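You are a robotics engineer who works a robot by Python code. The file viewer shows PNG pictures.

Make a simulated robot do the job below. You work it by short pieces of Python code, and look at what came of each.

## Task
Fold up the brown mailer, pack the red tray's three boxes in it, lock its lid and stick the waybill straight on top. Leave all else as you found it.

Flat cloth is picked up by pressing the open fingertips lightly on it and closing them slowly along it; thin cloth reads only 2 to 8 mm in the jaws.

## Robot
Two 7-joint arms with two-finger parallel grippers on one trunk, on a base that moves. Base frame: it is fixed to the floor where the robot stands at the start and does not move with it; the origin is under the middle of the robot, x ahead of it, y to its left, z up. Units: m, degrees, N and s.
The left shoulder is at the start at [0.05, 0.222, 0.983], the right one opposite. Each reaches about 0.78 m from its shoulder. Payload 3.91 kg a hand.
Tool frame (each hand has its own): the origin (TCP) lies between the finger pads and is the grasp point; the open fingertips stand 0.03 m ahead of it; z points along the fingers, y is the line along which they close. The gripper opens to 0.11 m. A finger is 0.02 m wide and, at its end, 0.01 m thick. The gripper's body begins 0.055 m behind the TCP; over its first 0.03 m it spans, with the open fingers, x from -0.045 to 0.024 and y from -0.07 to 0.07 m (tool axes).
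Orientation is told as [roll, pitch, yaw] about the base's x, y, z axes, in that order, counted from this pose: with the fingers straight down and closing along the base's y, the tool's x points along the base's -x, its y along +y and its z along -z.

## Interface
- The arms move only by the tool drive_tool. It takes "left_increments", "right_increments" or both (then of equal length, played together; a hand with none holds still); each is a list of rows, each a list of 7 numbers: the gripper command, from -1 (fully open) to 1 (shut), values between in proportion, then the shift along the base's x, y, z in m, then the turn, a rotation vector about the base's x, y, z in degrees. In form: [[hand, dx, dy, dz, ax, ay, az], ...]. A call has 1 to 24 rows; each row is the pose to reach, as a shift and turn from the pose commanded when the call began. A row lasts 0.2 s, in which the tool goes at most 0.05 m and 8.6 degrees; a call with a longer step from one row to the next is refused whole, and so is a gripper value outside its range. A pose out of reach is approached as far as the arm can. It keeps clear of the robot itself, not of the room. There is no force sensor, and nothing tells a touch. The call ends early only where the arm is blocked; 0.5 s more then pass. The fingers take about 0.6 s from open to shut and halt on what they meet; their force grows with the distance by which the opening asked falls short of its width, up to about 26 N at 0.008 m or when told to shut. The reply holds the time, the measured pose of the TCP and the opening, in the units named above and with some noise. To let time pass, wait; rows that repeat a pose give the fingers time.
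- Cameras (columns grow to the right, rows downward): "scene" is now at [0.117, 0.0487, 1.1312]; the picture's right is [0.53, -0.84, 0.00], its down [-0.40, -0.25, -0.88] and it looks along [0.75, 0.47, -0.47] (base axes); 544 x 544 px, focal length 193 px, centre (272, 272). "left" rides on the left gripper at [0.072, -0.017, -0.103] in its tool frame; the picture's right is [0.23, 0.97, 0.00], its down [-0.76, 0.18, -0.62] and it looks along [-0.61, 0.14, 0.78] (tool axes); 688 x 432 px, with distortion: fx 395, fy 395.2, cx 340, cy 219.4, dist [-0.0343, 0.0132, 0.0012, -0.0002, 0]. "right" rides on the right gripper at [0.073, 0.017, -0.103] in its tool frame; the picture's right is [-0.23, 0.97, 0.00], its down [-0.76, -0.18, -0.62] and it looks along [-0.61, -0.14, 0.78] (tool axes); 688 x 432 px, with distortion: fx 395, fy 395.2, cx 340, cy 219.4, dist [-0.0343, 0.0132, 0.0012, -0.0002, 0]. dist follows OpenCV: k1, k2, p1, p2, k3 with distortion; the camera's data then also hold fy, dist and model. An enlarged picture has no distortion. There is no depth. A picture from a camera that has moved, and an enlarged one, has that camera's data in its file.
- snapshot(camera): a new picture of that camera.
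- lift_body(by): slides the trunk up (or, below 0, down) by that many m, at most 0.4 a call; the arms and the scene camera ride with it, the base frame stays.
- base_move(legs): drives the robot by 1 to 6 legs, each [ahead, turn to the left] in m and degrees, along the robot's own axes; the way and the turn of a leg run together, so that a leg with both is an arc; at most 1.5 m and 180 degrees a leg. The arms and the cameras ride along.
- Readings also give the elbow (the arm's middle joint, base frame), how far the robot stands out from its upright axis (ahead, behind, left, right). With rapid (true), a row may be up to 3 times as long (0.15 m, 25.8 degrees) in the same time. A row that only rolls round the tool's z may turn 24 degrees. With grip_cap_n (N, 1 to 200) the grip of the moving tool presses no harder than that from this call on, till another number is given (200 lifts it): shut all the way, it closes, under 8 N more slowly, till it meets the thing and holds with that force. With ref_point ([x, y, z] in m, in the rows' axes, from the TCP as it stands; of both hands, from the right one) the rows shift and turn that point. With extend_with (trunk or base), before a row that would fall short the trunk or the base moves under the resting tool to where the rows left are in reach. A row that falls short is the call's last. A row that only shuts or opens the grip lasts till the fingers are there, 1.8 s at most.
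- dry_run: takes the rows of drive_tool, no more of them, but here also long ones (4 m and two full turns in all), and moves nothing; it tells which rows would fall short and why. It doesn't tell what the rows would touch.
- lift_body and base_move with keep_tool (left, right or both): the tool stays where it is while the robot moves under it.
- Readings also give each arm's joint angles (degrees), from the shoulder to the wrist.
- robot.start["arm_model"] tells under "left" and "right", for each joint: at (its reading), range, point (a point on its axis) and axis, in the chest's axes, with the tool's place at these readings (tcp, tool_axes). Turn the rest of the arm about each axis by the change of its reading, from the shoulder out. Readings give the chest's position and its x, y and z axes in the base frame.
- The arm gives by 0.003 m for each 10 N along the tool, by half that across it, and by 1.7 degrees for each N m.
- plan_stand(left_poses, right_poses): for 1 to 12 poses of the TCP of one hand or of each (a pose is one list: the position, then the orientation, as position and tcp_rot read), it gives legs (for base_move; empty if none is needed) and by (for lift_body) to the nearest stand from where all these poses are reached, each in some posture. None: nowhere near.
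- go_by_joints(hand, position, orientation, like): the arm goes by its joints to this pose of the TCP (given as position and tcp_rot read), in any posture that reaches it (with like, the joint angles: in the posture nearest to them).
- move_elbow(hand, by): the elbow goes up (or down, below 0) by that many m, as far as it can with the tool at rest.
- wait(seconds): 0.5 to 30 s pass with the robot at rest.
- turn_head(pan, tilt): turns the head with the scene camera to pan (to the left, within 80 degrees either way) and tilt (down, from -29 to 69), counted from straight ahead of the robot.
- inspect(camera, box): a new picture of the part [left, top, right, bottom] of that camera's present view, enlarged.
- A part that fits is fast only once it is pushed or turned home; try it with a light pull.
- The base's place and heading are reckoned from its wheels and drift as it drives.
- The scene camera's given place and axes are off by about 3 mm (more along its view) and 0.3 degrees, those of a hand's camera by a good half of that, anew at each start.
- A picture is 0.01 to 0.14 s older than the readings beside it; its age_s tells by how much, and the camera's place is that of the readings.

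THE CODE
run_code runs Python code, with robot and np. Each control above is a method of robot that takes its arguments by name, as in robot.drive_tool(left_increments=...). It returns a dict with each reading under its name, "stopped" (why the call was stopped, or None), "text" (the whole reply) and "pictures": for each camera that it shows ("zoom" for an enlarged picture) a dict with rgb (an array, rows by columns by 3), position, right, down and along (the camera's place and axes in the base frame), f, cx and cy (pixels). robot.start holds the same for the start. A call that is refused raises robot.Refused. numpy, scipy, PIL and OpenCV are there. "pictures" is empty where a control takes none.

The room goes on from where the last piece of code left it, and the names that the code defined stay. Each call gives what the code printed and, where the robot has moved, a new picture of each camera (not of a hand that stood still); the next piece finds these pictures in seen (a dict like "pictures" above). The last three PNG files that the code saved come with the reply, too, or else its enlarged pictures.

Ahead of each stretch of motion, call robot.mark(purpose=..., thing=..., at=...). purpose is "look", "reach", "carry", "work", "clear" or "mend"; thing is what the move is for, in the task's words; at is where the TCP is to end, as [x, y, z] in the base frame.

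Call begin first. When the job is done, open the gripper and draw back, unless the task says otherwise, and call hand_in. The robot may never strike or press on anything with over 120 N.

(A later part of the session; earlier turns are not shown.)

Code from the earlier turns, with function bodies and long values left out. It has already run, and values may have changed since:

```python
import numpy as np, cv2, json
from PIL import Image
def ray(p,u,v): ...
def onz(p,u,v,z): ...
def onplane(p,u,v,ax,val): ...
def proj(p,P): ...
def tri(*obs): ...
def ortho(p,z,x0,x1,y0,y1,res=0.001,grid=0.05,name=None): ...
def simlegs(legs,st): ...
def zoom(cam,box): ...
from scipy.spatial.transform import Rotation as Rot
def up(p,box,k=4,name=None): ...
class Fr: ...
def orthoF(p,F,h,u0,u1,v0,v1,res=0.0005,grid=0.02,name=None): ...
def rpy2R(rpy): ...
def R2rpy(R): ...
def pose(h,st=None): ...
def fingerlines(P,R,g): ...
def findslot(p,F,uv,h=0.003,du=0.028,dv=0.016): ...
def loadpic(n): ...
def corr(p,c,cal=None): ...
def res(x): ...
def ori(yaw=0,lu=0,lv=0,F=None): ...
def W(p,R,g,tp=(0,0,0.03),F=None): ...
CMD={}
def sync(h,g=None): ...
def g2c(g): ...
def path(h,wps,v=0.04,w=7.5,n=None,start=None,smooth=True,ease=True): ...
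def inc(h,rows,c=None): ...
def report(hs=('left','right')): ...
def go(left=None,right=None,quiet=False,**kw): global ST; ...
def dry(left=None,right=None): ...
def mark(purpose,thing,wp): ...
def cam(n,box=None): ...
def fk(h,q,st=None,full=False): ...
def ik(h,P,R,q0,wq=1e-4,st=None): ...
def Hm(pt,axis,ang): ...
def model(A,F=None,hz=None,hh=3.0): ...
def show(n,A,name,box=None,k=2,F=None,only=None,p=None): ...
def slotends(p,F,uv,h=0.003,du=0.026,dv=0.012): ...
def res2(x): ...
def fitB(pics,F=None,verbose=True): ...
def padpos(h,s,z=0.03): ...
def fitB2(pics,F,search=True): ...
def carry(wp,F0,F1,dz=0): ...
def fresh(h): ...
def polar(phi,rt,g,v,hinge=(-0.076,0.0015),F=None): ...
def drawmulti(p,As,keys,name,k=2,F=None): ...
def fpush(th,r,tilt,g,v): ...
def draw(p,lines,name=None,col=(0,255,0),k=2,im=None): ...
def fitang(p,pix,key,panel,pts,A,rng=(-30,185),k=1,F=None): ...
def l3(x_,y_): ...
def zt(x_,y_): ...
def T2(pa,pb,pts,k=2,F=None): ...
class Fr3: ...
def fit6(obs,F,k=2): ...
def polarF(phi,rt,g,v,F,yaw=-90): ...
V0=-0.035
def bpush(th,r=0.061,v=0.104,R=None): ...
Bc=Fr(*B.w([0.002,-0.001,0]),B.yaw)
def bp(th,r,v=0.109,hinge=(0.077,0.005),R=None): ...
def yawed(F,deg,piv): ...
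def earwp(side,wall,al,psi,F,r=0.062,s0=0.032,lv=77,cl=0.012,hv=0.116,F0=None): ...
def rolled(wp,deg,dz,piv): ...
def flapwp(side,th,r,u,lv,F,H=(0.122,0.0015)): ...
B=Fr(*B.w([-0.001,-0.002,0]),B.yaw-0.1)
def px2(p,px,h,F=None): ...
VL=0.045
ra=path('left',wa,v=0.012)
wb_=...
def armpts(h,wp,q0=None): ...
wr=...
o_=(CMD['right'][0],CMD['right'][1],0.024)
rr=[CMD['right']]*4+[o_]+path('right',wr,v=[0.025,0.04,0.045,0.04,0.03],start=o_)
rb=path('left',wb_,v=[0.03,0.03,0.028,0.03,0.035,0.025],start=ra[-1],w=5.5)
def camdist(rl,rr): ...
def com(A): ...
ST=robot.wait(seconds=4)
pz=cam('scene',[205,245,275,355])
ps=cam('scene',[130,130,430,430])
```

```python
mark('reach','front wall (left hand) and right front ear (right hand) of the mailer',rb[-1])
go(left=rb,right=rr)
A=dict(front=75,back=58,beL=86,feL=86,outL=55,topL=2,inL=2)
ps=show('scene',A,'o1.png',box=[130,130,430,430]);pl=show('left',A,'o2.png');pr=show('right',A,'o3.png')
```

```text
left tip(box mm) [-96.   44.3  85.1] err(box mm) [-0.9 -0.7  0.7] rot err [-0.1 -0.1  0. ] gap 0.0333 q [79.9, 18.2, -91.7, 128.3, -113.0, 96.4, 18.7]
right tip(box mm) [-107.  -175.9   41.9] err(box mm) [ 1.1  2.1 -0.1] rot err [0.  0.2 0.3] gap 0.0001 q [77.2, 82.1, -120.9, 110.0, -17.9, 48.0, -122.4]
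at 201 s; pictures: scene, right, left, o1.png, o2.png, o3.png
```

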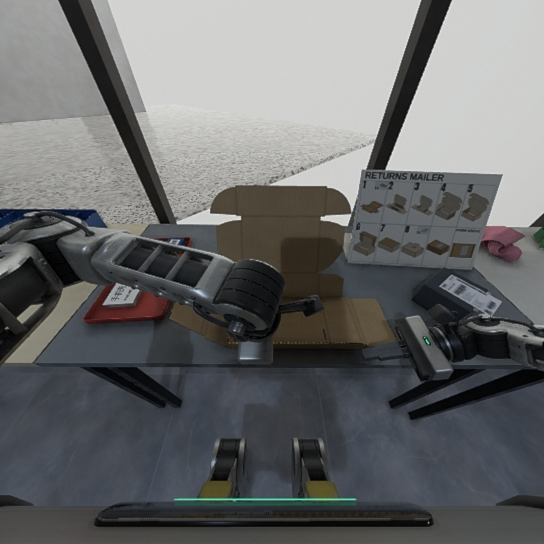

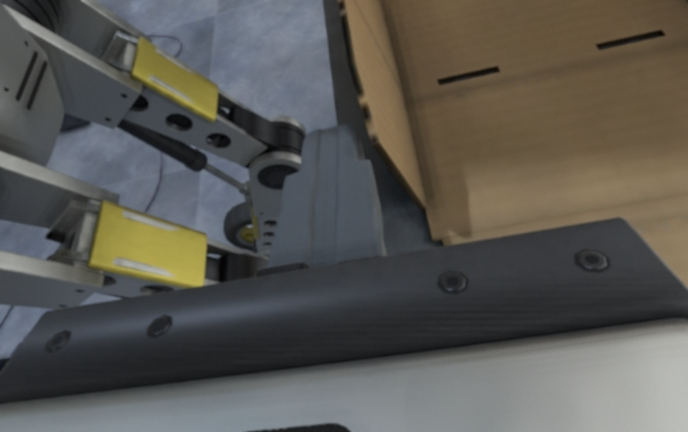

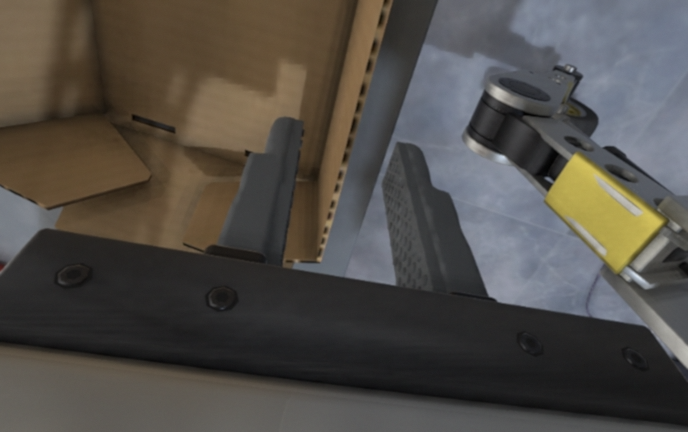

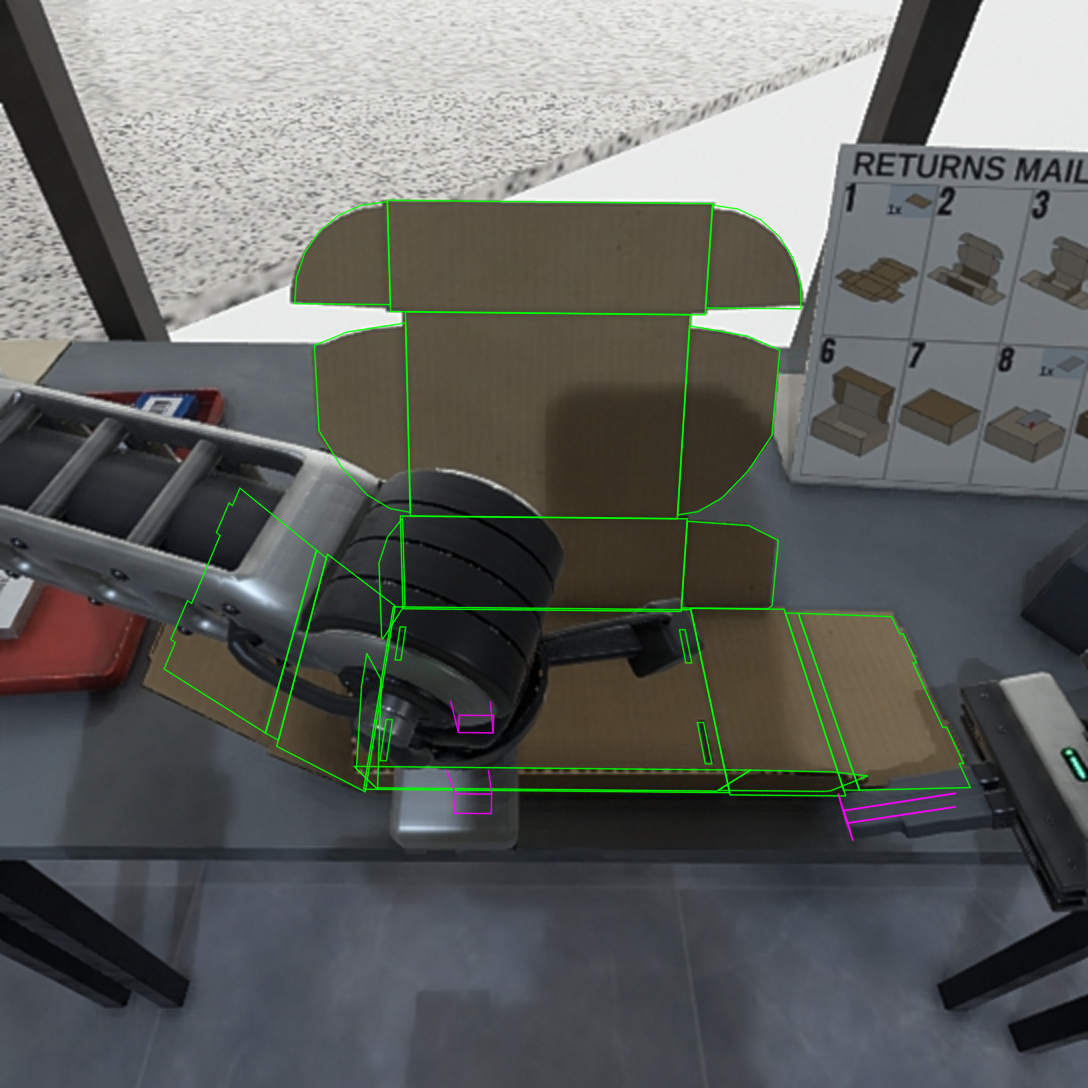

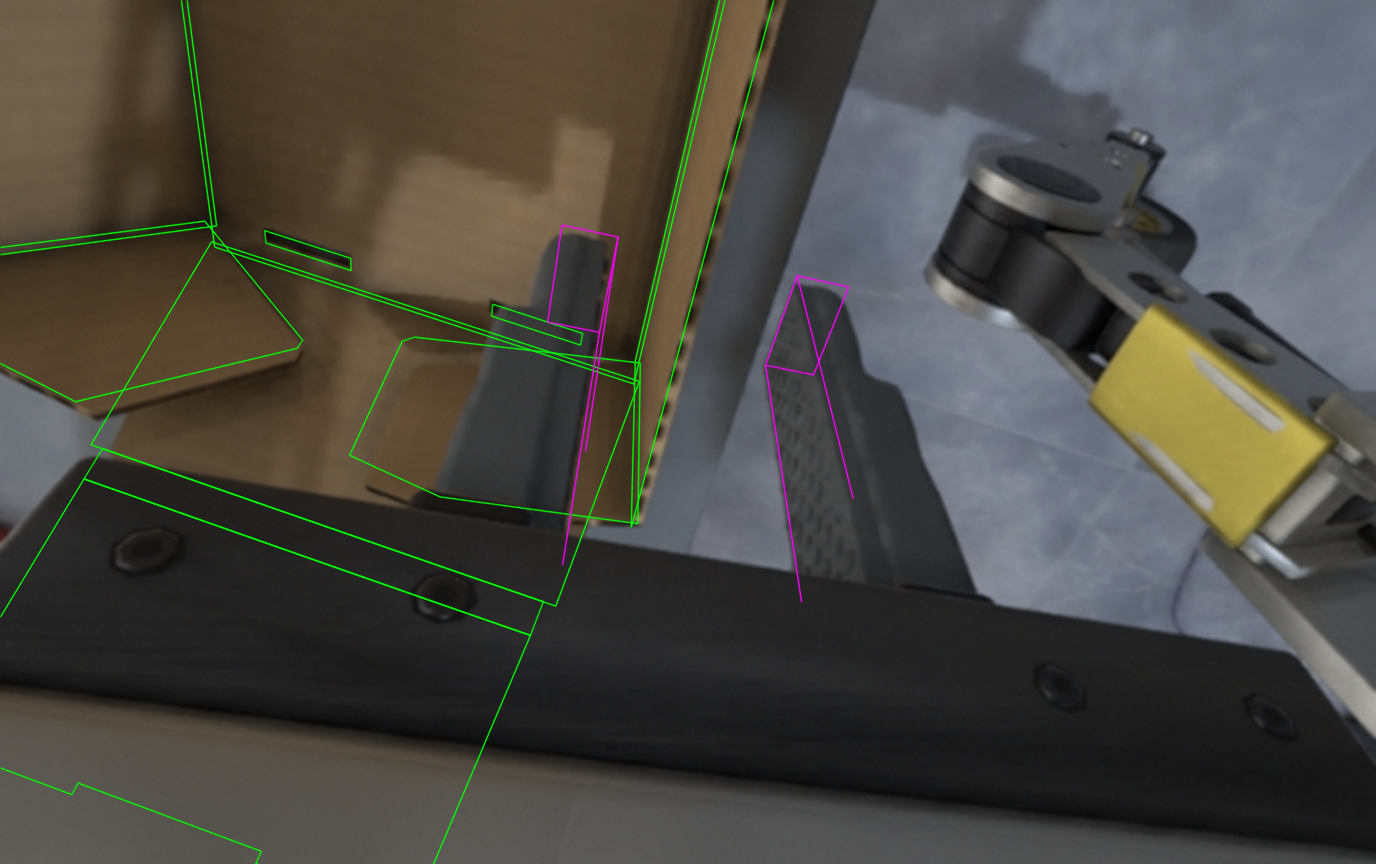

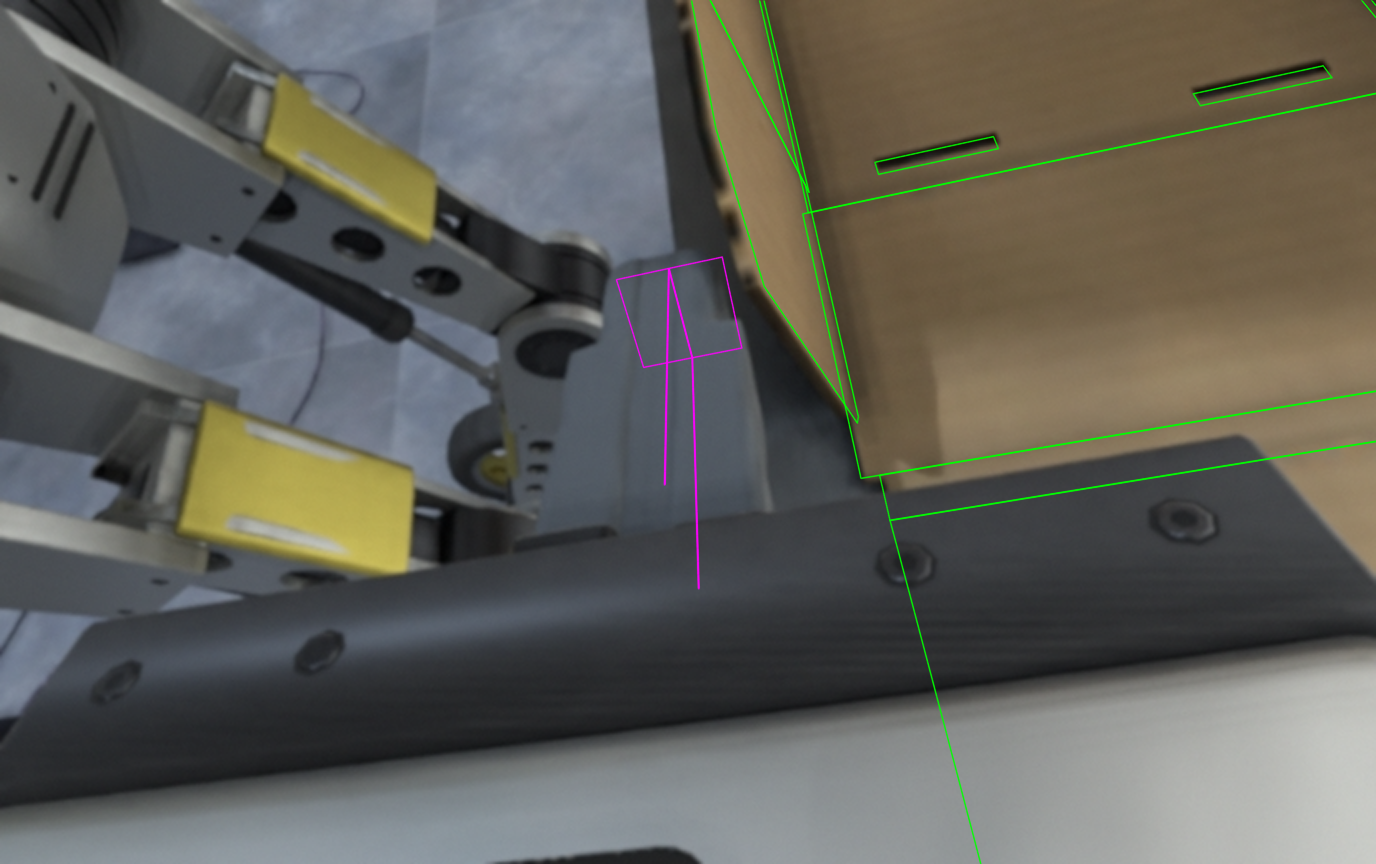

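```python
Bc=B
PL=lambda phi,rt,g,v=VL,F=None: polarF(phi,rt,g,v,F or Bc,yaw=90)
r1=path('left',[PL(75.5,0.06,0.024),PL(75,0.038,0.014)],v=0.018)
r1+=[PL(75,0.038,0)]
r2=path('left',[PL(84,0.038,0)],w=3.5,start=r1[-1])
mark('reach','front wall of the mailer',r1[-1]);go(left=r1,quiet=True)
psis=[8,22,37,52,67,82,97,110,122,134]
lvs=np.linspace(66,76,len(psis))
wf=[earwp(-1,-1,84,p_,B,r=0.060,s0=0.035,cl=0.010,lv=l) for p_,l in zip(psis,lvs)]
rr=[CMD['right']]+path('right',wf,v=0.013)
dry(left=r2,right=rr)
mark('work','right front ear of the mailer',wf[-1]);go(left=r2,right=rr)
A=dict(front=84,back=58,beL=82,feL=84,outL=44,feR=134)
ps=show('scene',A,'o1.png',box=[130,130,430,430]);pr=show('right',A,'o3.png')
```

```text
every row is in reach
left tip(box mm) [-79.8  44.9  39.6] err(box mm) [ 0.2 -0.1  0.3] rot err [-0.2 -0.1  0.3] gap 0.0023 q [75.5, 19.9, -94.3, 119.2, -112.4, 89.5, 9.9]
right tip(box mm) [-66.  -80.   40.3] err(box mm) [1. 1. 0.] rot err [ 0. -0.  0.] gap 0.0509 q [67.1, 64.0, -113.7, 104.6, 0.5, 41.3, -133.9]
at 205 s; pictures: scene, right, left, o1.png, o3.png
```

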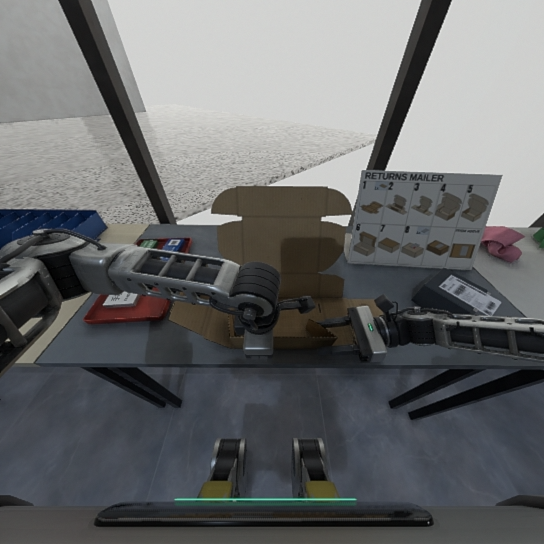

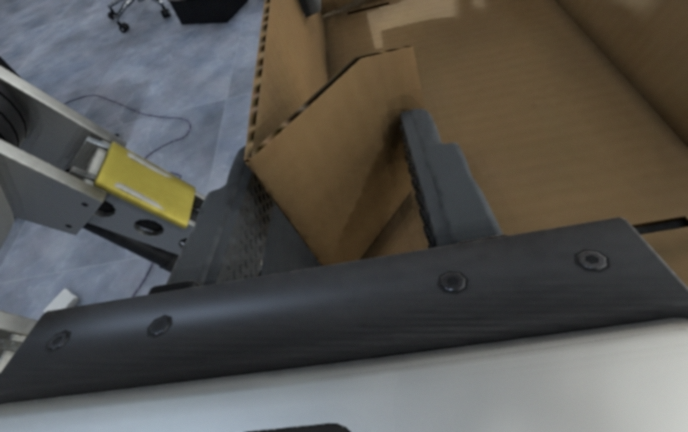

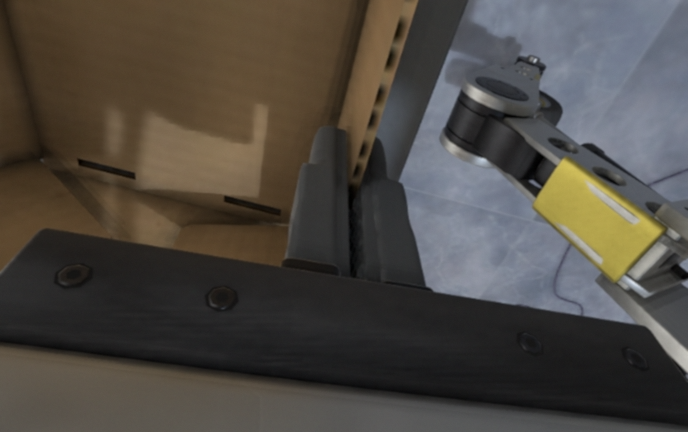

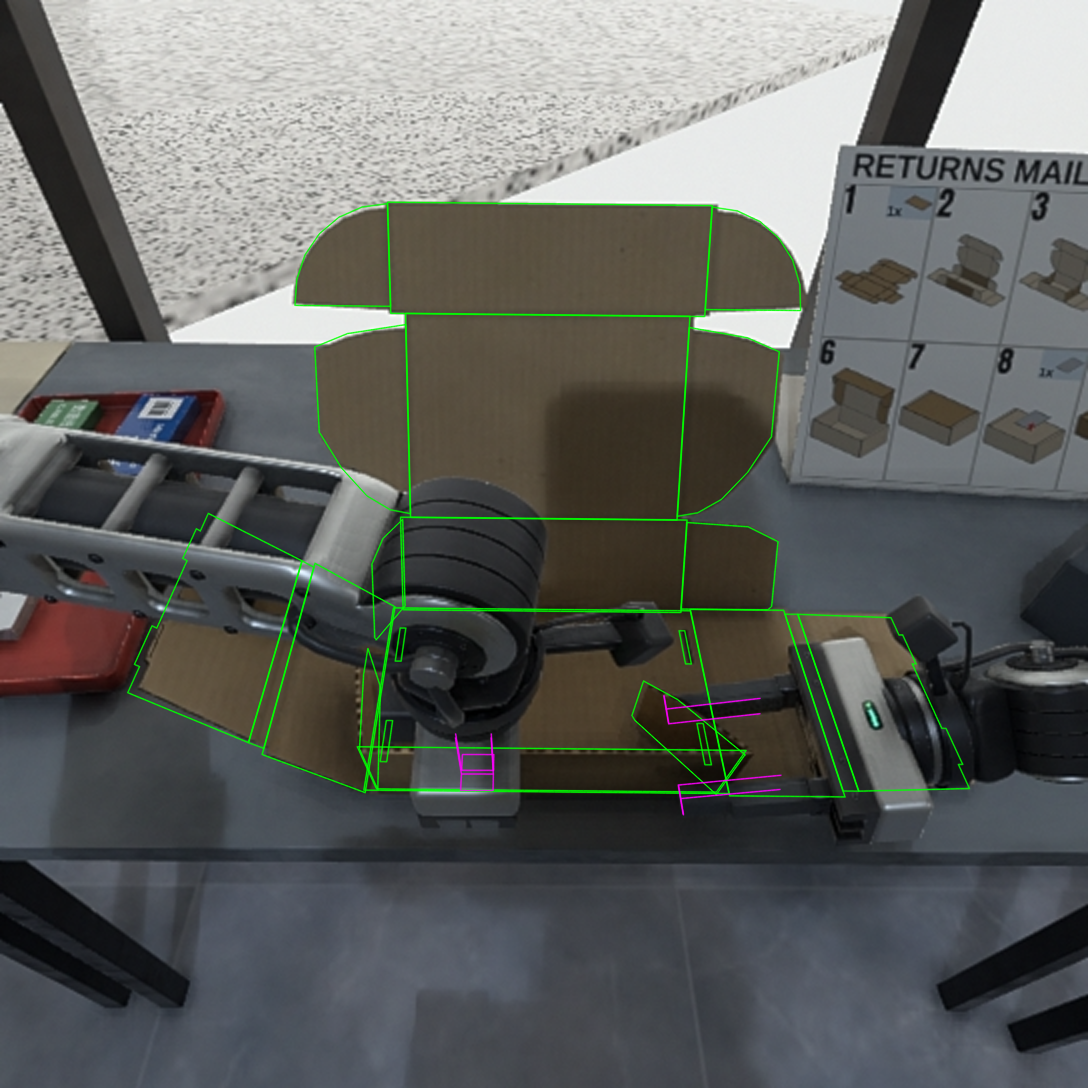

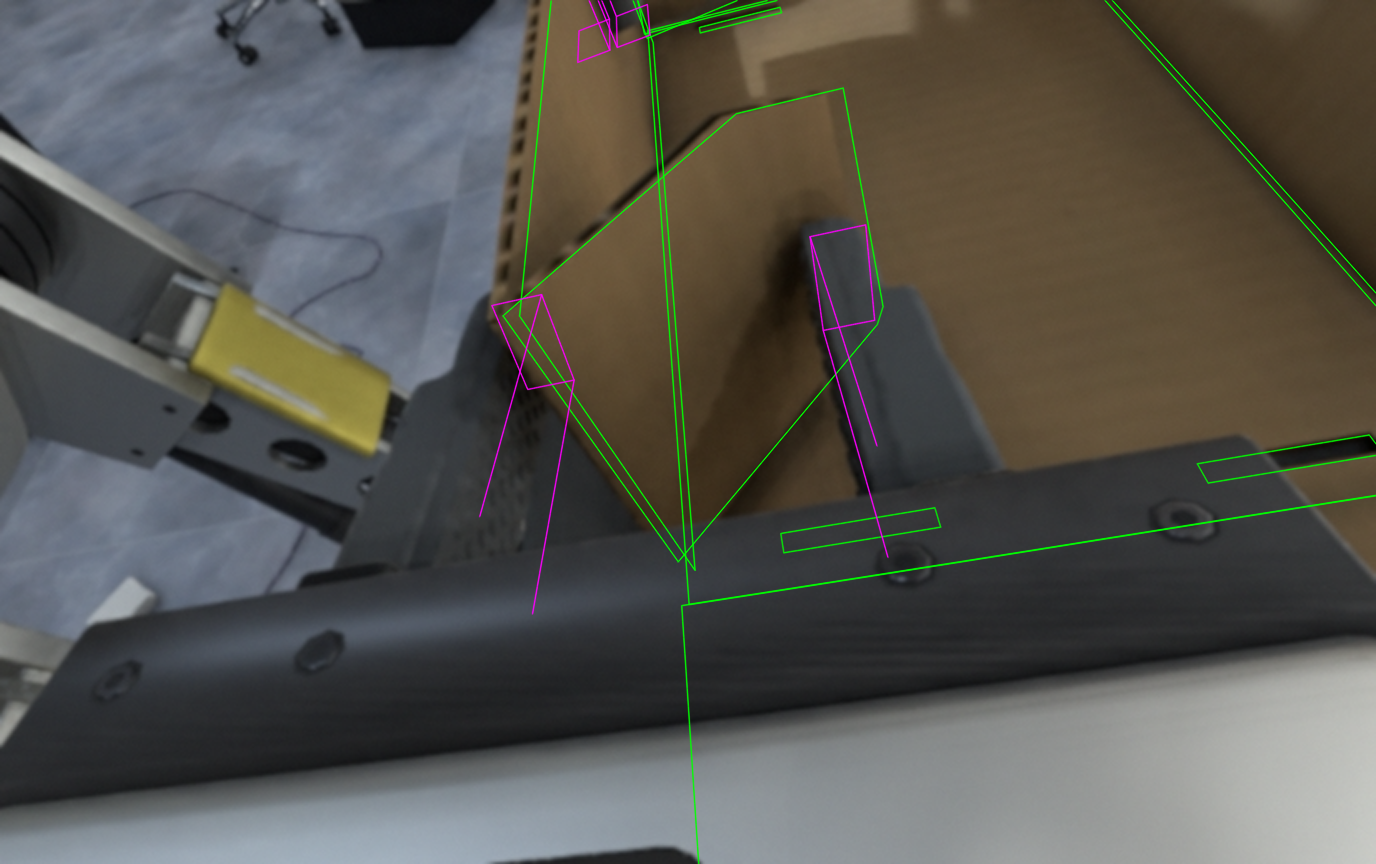

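```python
PRN=np.array([(74,-392),(-13,-456),(59,-555),(143,-491)])/1000
def prn_dist(X):
    X=B0p.l(X);d2=-cv2.pointPolygonTest((PRN*1000).astype(np.float32),(float(X[0]*1000),float(X[1]*1000)),True)/1000
    return np.hypot(max(d2,0),max(X[2]-0.077,0))
B0p=B
def armclear(h,rows):
    q=np.array(ST[h+'_joint angles']);out=[]
    for r_ in rows:
        q,e,a=ik(h,r_[0],r_[1],q);P,R,pts=fk(h,q,full=True)
        seg=np.r_[np.linspace(pts[3],pts[5],30),np.linspace(pts[5],P-R[:,2]*0.06,10)]
        out.append(round(min(prn_dist(x) for x in seg)*1000))
    return out
RR=lambda l: ori(-90,0,-l)
tr=[W([-0.062,-0.125,0.044],RR(72),0.056),W([-0.04,-0.175,0.05],RR(62),0.04),W([0.03,-0.207,0.05],RR(56),0.01),W([0.10,-0.208,0.042],RR(56),0),W([0.123,-0.198,0.036],RR(57),0),W([0.121,-0.178,0.033],RR(58),0)]
psis=[8,22,37,52,67,82,97,110,122,131,134]
als=[58,59,60,61,62,62,62,63,67,74,80];lvs=[59,61,63,65,68,71,74,76,78,80,81];cls=[.012]*7+[.009,.003,0,0]
wb=[earwp(-1,1,a_,p_,B,r=0.058,s0=0.033,cl=c,lv=l) for p_,l,a_,c in zip(psis,lvs,als,cls)]
r1=path('right',tr,v=[0.03,0.035,0.04,0.04,0.025,0.02]);r2=path('right',wb,v=0.012,start=r1[-1])
print(armclear('right',r1+r2))
for w in wb: print((B.l(w[0]+w[1]@[0,0,.03])*1000).round(0),round(w[2]*1000),'cam',(B.l(w[0]+w[1]@[0.08,0.017,-0.103])*1000).round(0))
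dry(right=r1+r2)
```

```text
[142, 125, 115, 104, 92, 78, 79, 87, 89, 80, 77, 76, 77, 76, 76, 78, 81, 84, 87, 89]
[ 104. -174.   29.] 19 cam [ 121. -246.  167.]
[  99. -170.   36.] 34 cam [ 116. -248.  171.]
[  95. -163.   43.] 49 cam [ 112. -245.  175.]
[  90. -153.   48.] 61 cam [ 107. -240.  177.]
[  87. -140.   52.] 70 cam [ 104. -233.  176.]
[  85. -125.   54.] 75 cam [ 102. -225.  173.]
[  85. -111.   54.] 75 cam [ 102. -217.  168.]
[  83. -100.   52.] 69 cam [ 100. -210.  162.]
[ 77. -91.  49.] 56 cam [  94. -204.  155.]
[ 70. -84.  44.] 45 cam [  87. -201.  146.]
[ 66. -82.  40.] 41 cam [  83. -201.  140.]
every row is in reach
at 205 s; pictures: scene
```

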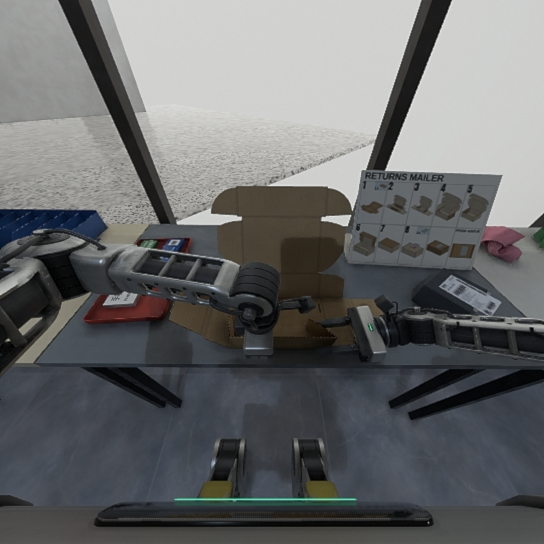

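```python
wb=[earwp(-1,1,a_,p_,B,r=0.058,s0=0.035,cl=c,lv=l) for p_,l,a_,c in zip(psis,lvs,als,cls)]
r2=path('right',wb,v=0.012,start=r1[-1])
mark('work','right front ear of the mailer (holding the crease)',CMD['right']);ST=robot.wait(seconds=8)
mark('reach','right back ear of the mailer',r1[-1]);go(right=r1,quiet=True)
pr0=cam('right')
mark('work','right back ear of the mailer',r2[-1]);go(right=r2)
A=dict(front=84,back=80,beL=82,feL=84,outL=44,feR=84,beR=134)
ps=show('scene',A,'o1.png',box=[130,130,430,430]);pr=show('right',A,'o3.png')
```

```text
left tip(box mm) [-80.   45.1  39.3] err(box mm) [-0.1  0.2 -0. ] rot err [-0.2 -0.1  0.2] gap 0.0023 q [75.8, 20.0, -94.0, 119.3, -111.9, 89.8, 9.8]
right tip(box mm) [ 65.9 -80.6  44.5] err(box mm) [-0.2  1.7  2. ] rot err [ 0.1 -0.  -0.2] gap 0.0388 q [66.7, 45.6, -106.1, 70.5, 4.6, 60.9, -126.4]
at 218 s; pictures: scene, right, o1.png, o3.png
```

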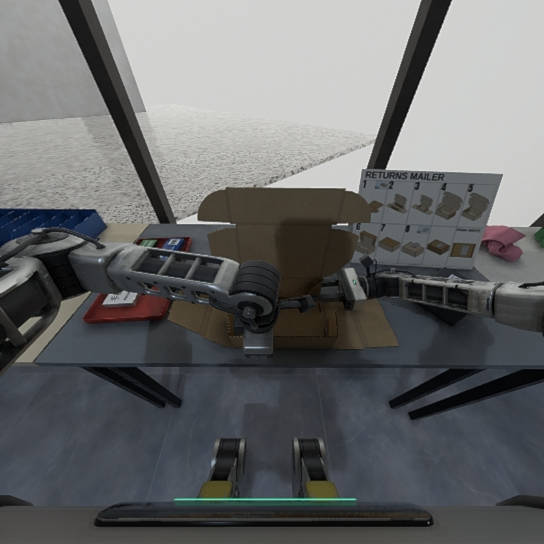

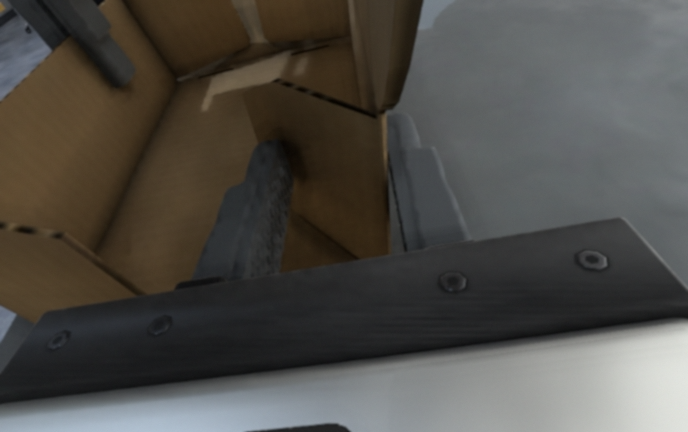

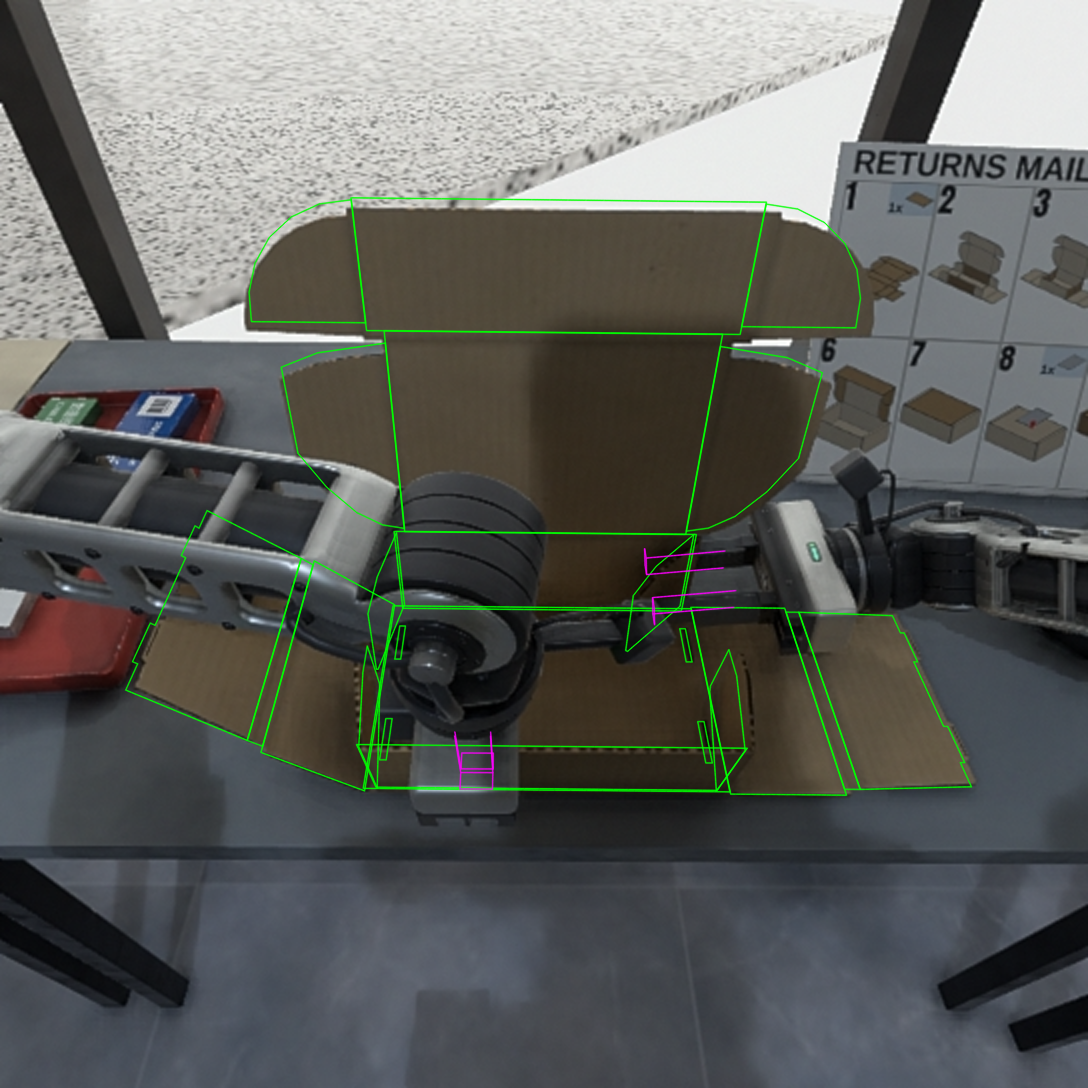

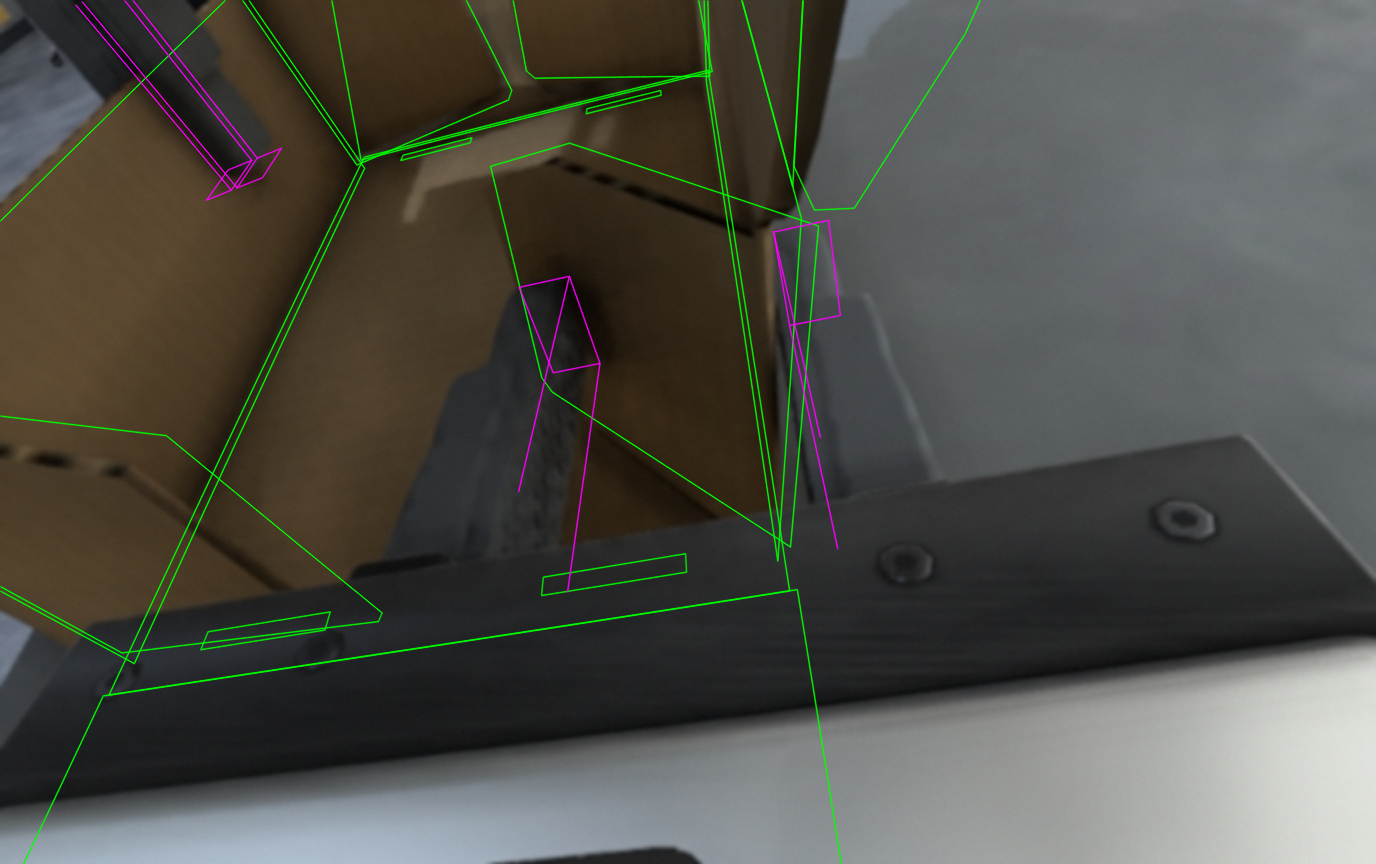

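```python
B1=B;B2=Fr(*B.w([0,0.035,0]),B.yaw)
R45=ori(-90,0,-44)
wr=[W([0.073,-0.10,0.046],RR(79),0.056),W([0.072,-0.14,0.05],RR(74),0.06),W([0.05,-0.19,0.055],RR(62),0.035),W([0.0,-0.285,0.05],RR(48),0.005,F=B2),W([-0.016,-0.304,0.034],R45,0,F=B2),W([-0.016,-0.304,0.026],R45,0,F=B2)]
rr=path('right',wr,v=[0.018,0.03,0.04,0.04,0.03,0.008])
def rolledF(wp,deg,F,piv,dz=0):
    Rr=Rot.from_rotvec(F.R[:,0]*np.radians(deg)).as_matrix();p=F.w(piv)
    return (p+Rr@(wp[0]-p)+[0,0,dz],Rr@wp[1],wp[2])
l0=PL(76,0.038,0,F=B2);l1=rolledF(l0,-7,B2,[0,0.123,0],0.001)
rl=[CMD['left']]*3+path('left',[l0],n=len(rr)-4)+path('left',[l1],n=3,start=l0)
print(len(rl),len(rr),armclear('right',rr));dry(left=rl,right=rr)
mark('work','right back ear of the mailer (holding the crease)',CMD['right']);ST=robot.wait(seconds=9)
mark('reach','right side flap of the mailer',rr[-1]);B=B2;Bc=B2
go(left=rl,right=rr)
ps=cam('scene',[130,130,430,430]);pr=cam('right')
Image.fromarray(up(ps,(0,0,544,544),2)).save('o1.png');Image.fromarray(up(pr,(0,0,688,432),2)).save('o2.png')
```

```text
10 8 [77, 59, 58, 78, 90, 100, 94, 89]
every row is in reach
left tip(box mm) [-84.7  49.3  48.7] err(box mm) [ 0.4 -1.1  0.1] rot err [ 0.2 -0.1  0.1] gap 0.0023 q [76.1, 33.3, -97.0, 133.8, -123.8, 84.0, 13.2]
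right tip(box mm) [ -15.8 -302.7   27.2] err(box mm) [0.1 1.2 1.1] rot err [ 0.2 -0.1 -0.2] gap 0.0 q [92.6, 75.3, -124.1, 93.4, -38.1, 55.5, -101.8]
at 229 s; pictures: scene, right, left, o1.png, o2.png
```

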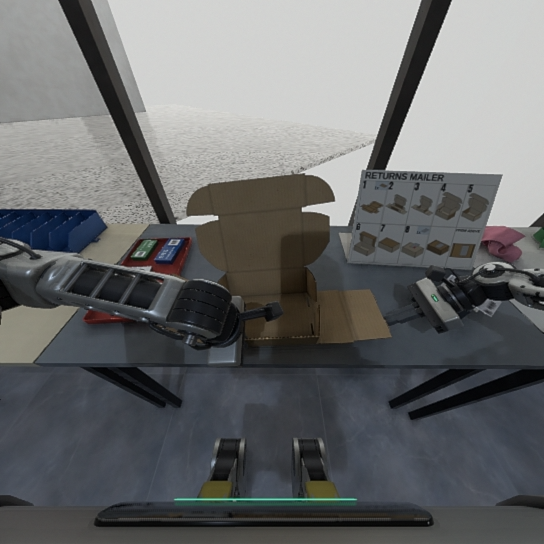

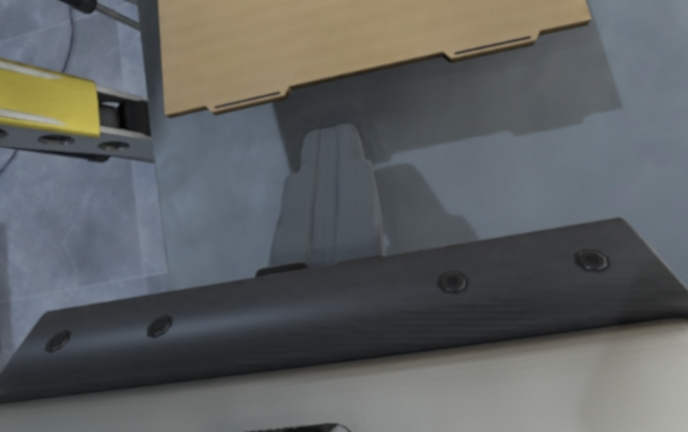

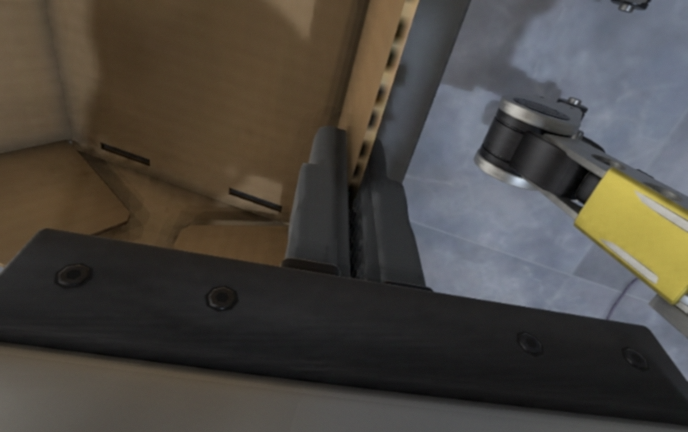

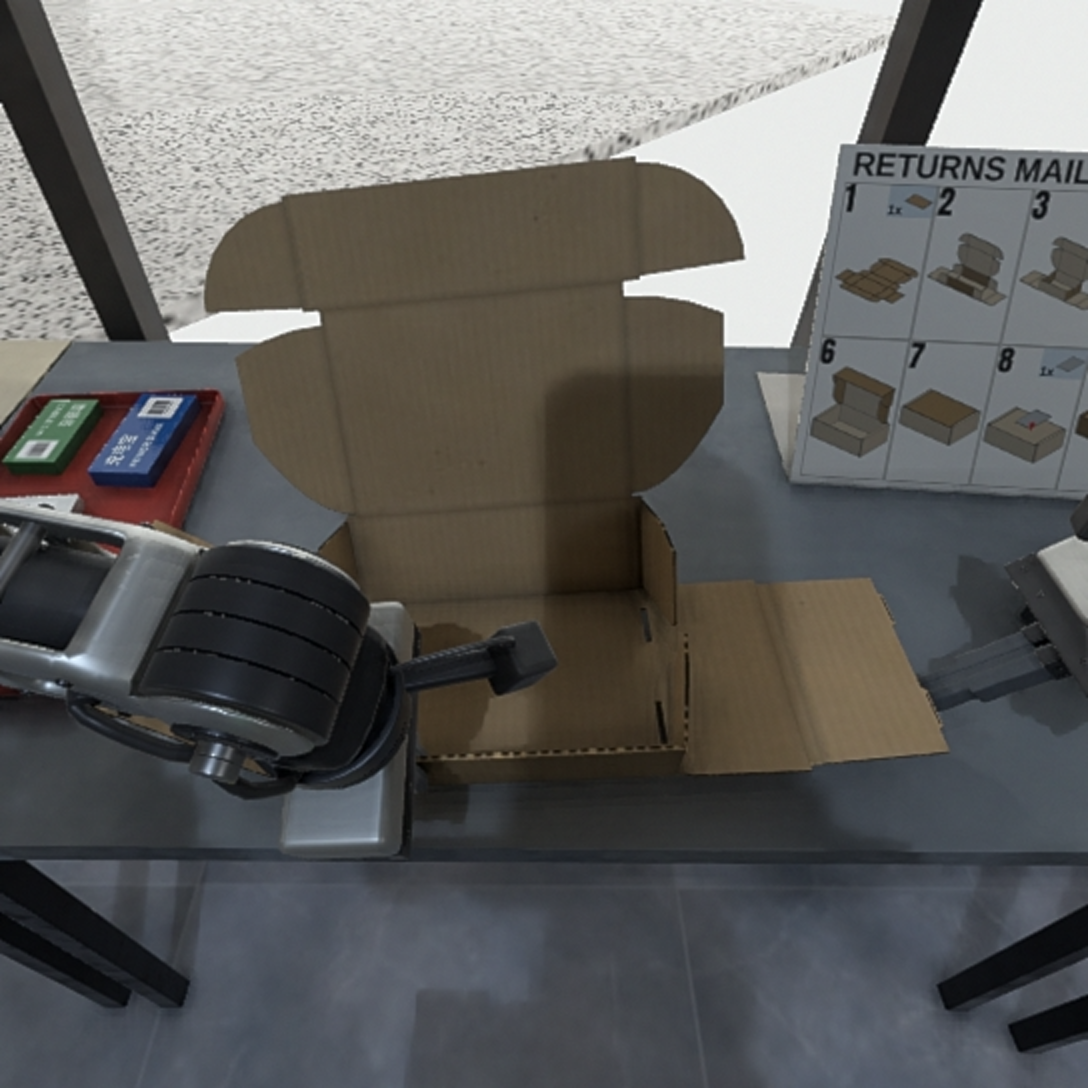

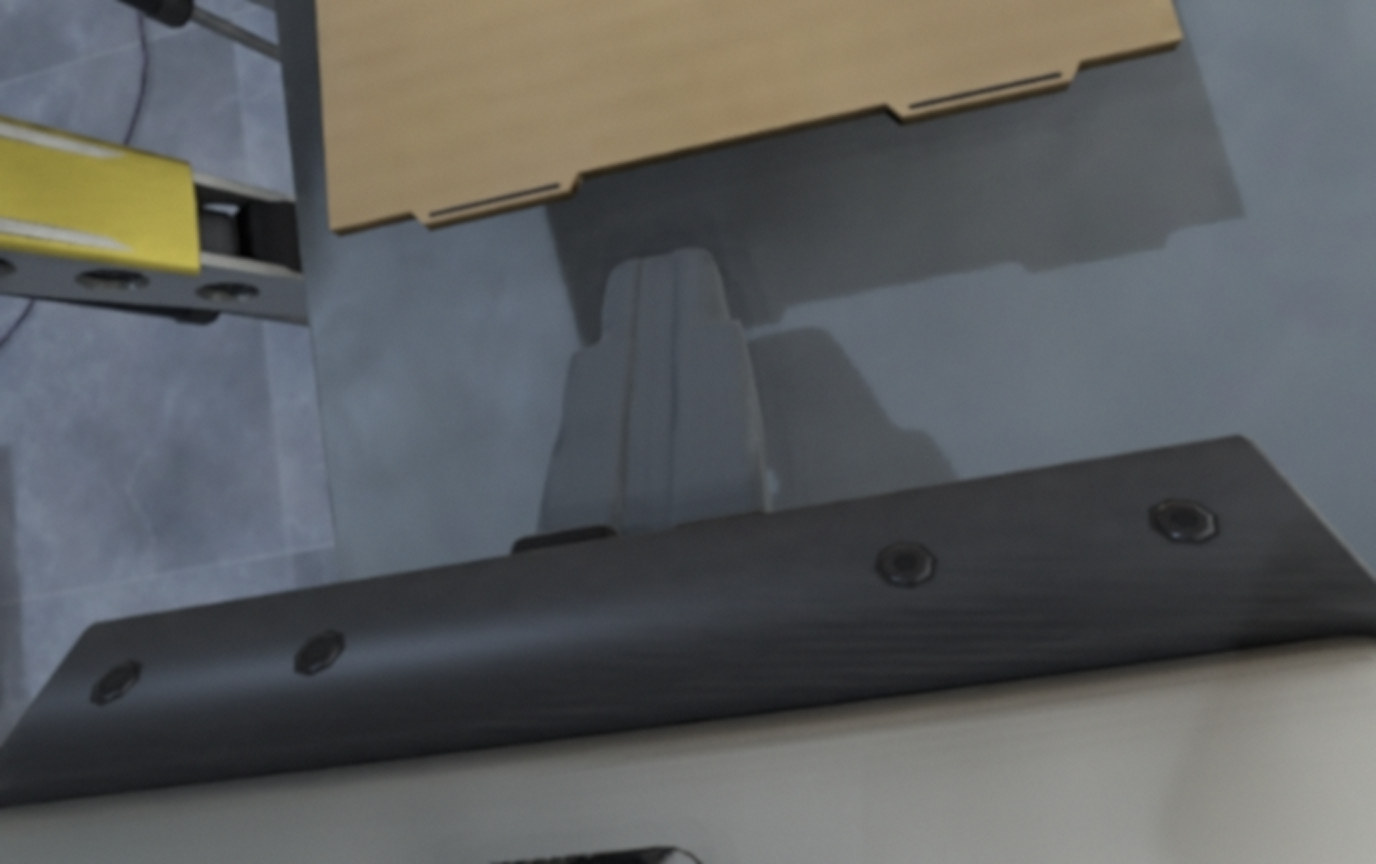

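```python
o=T2(pr,ps,{'backcorner':((1179,37),(871,578)),'frontcorner':((331,229),(948,750))})
```

```text
backcorner [  67.8 -283.8   54.3] 0.4
frontcorner [ -70.6 -282.9   54.7] 0.4
at 229 s; pictures: none, as the robot has not moved
```

```python
def chain(al,b1,b2,d):
    a0,a1,a2=np.radians([al,al+b1,al+b1+b2]);e=lambda t:np.array([np.cos(t),np.sin(t)])
    H1=np.array([0.122,0.0015])+0.077*e(a0);H2=H1+0.0105*e(a1)
    return H2+d*e(a2)+0.0015*np.array([np.sin(a2),-np.cos(a2)]),H1,H2
def pushwp(side,c,u,yaw,lv,F,g=0.0,off=0.010,lu=0):
    """c: (outward v, h) of the contact; the inner finger's back corner is put there"""
    l=np.radians(lv);t=np.array(c)+(off+g/2)*np.array([np.cos(l),-np.sin(l)])
    return W([u,side*t[0],t[1]],ori(yaw,lu,side*lv,F),g,F=F)
U=-0.004
r1=path('right',[W([-0.012,-0.286,0.020],R45,0),W([-0.008,-0.266,0.017],R45,0)],v=0.014)
r2=path('right',[flapwp(-1,t,0.140,-0.008,44,B) for t in(14,21,29)],n=4,start=r1[-1])
seq=[(39,2,2,.052,-86,44),(50,3,3,.051,-76,42),(62,4,4,.050,-62,38),(74,4,4,.050,-48,33),(86,5,5,.050,-34,28),(93,9,9,.050,-22,23),(93,17,17,.051,-10,18),(93,25,25,.053,0,14),(93,33,33,.056,0,11)]
w3=[pushwp(-1,chain(a,b1,b2,d)[0],U,y,l,B,off=0.010+0.002*abs(np.sin(np.radians(2*y)))) for a,b1,b2,d,y,l in seq]
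r3=path('right',w3,v=[0.022]*6+[0.014]*3,w=8.2,start=r2[-1])
lf=PL(74,0.038,0);lf=(lf[0]+[0,0,-0.0005],lf[1],0)
rl=[CMD['left']]*len(r1)+path('left',[lf],n=4)
print(len(r3),camdist(rl,r1+r2+r3));print(armclear('right',r1+r2+r3[:5]))
print((B.l(w3[-1][0]+w3[-1][1]@[0,0,.03])*1000).round(0),(B.l(w3[-1][0]+w3[-1][1]@[0.085,0.017,-.105])*1000).round(0),(B.l(lf[0]+lf[1]@[0.085,-0.017,-.105])*1000).round(0))
dry(left=rl,right=r1+r2+r3)
```

```text
14 [331, 320, 309, 303, 295, 288, 281, 273, 258, 241, 225, 209, 194, 179, 163, 147, 134, 124, 114, 101, 86]
[93, 98, 104, 112, 121, 130, 140, 157, 177, 198, 217, 236]
[ -4. -70. 106.] [-89. -79. 242.] [-107.  -40.  172.]
every row is in reach
at 229 s; pictures: scene
```

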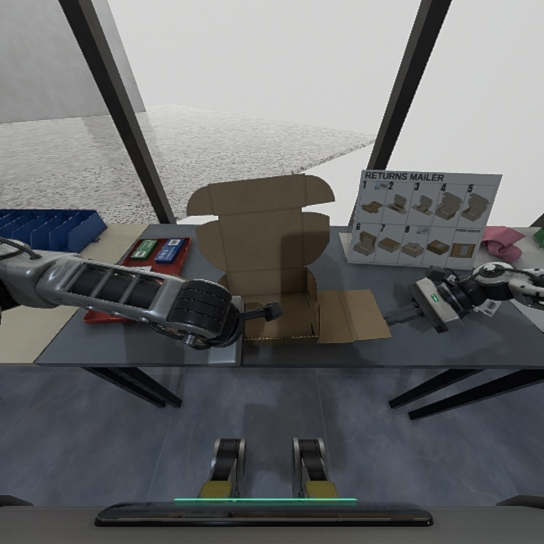

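```python
mark('work','right side wall of the mailer',r3[-1])
go(left=rl,right=r1+r2+r3)
A=dict(front=74,back=68,beL=82,feL=84,outL=44,feR=92,beR=92,outR=93,topR=33,inR=33)
ps=show('scene',A,'o1.png',box=[130,130,430,430]);pr=show('right',A,'o3.png');pl=show('left',A,'o2.png')
```

```text
left tip(box mm) [-87.6  45.7  37.8] err(box mm) [-1.1  0.8  0.2] rot err [-0.1 -0.   0. ] gap 0.0023 q [76.2, 25.9, -99.8, 130.9, -125.0, 90.9, 16.6]
right tip(box mm) [ -3.2 -67.3 108.1] err(box mm) [0.8 2.7 1.7] rot err [-0.1 -0.1  0. ] gap 0.0 q [110.0, 30.0, -117.4, 110.5, -75.6, 58.0, -106.9]
at 234 s; pictures: scene, right, left, o1.png, o3.png, o2.png
```

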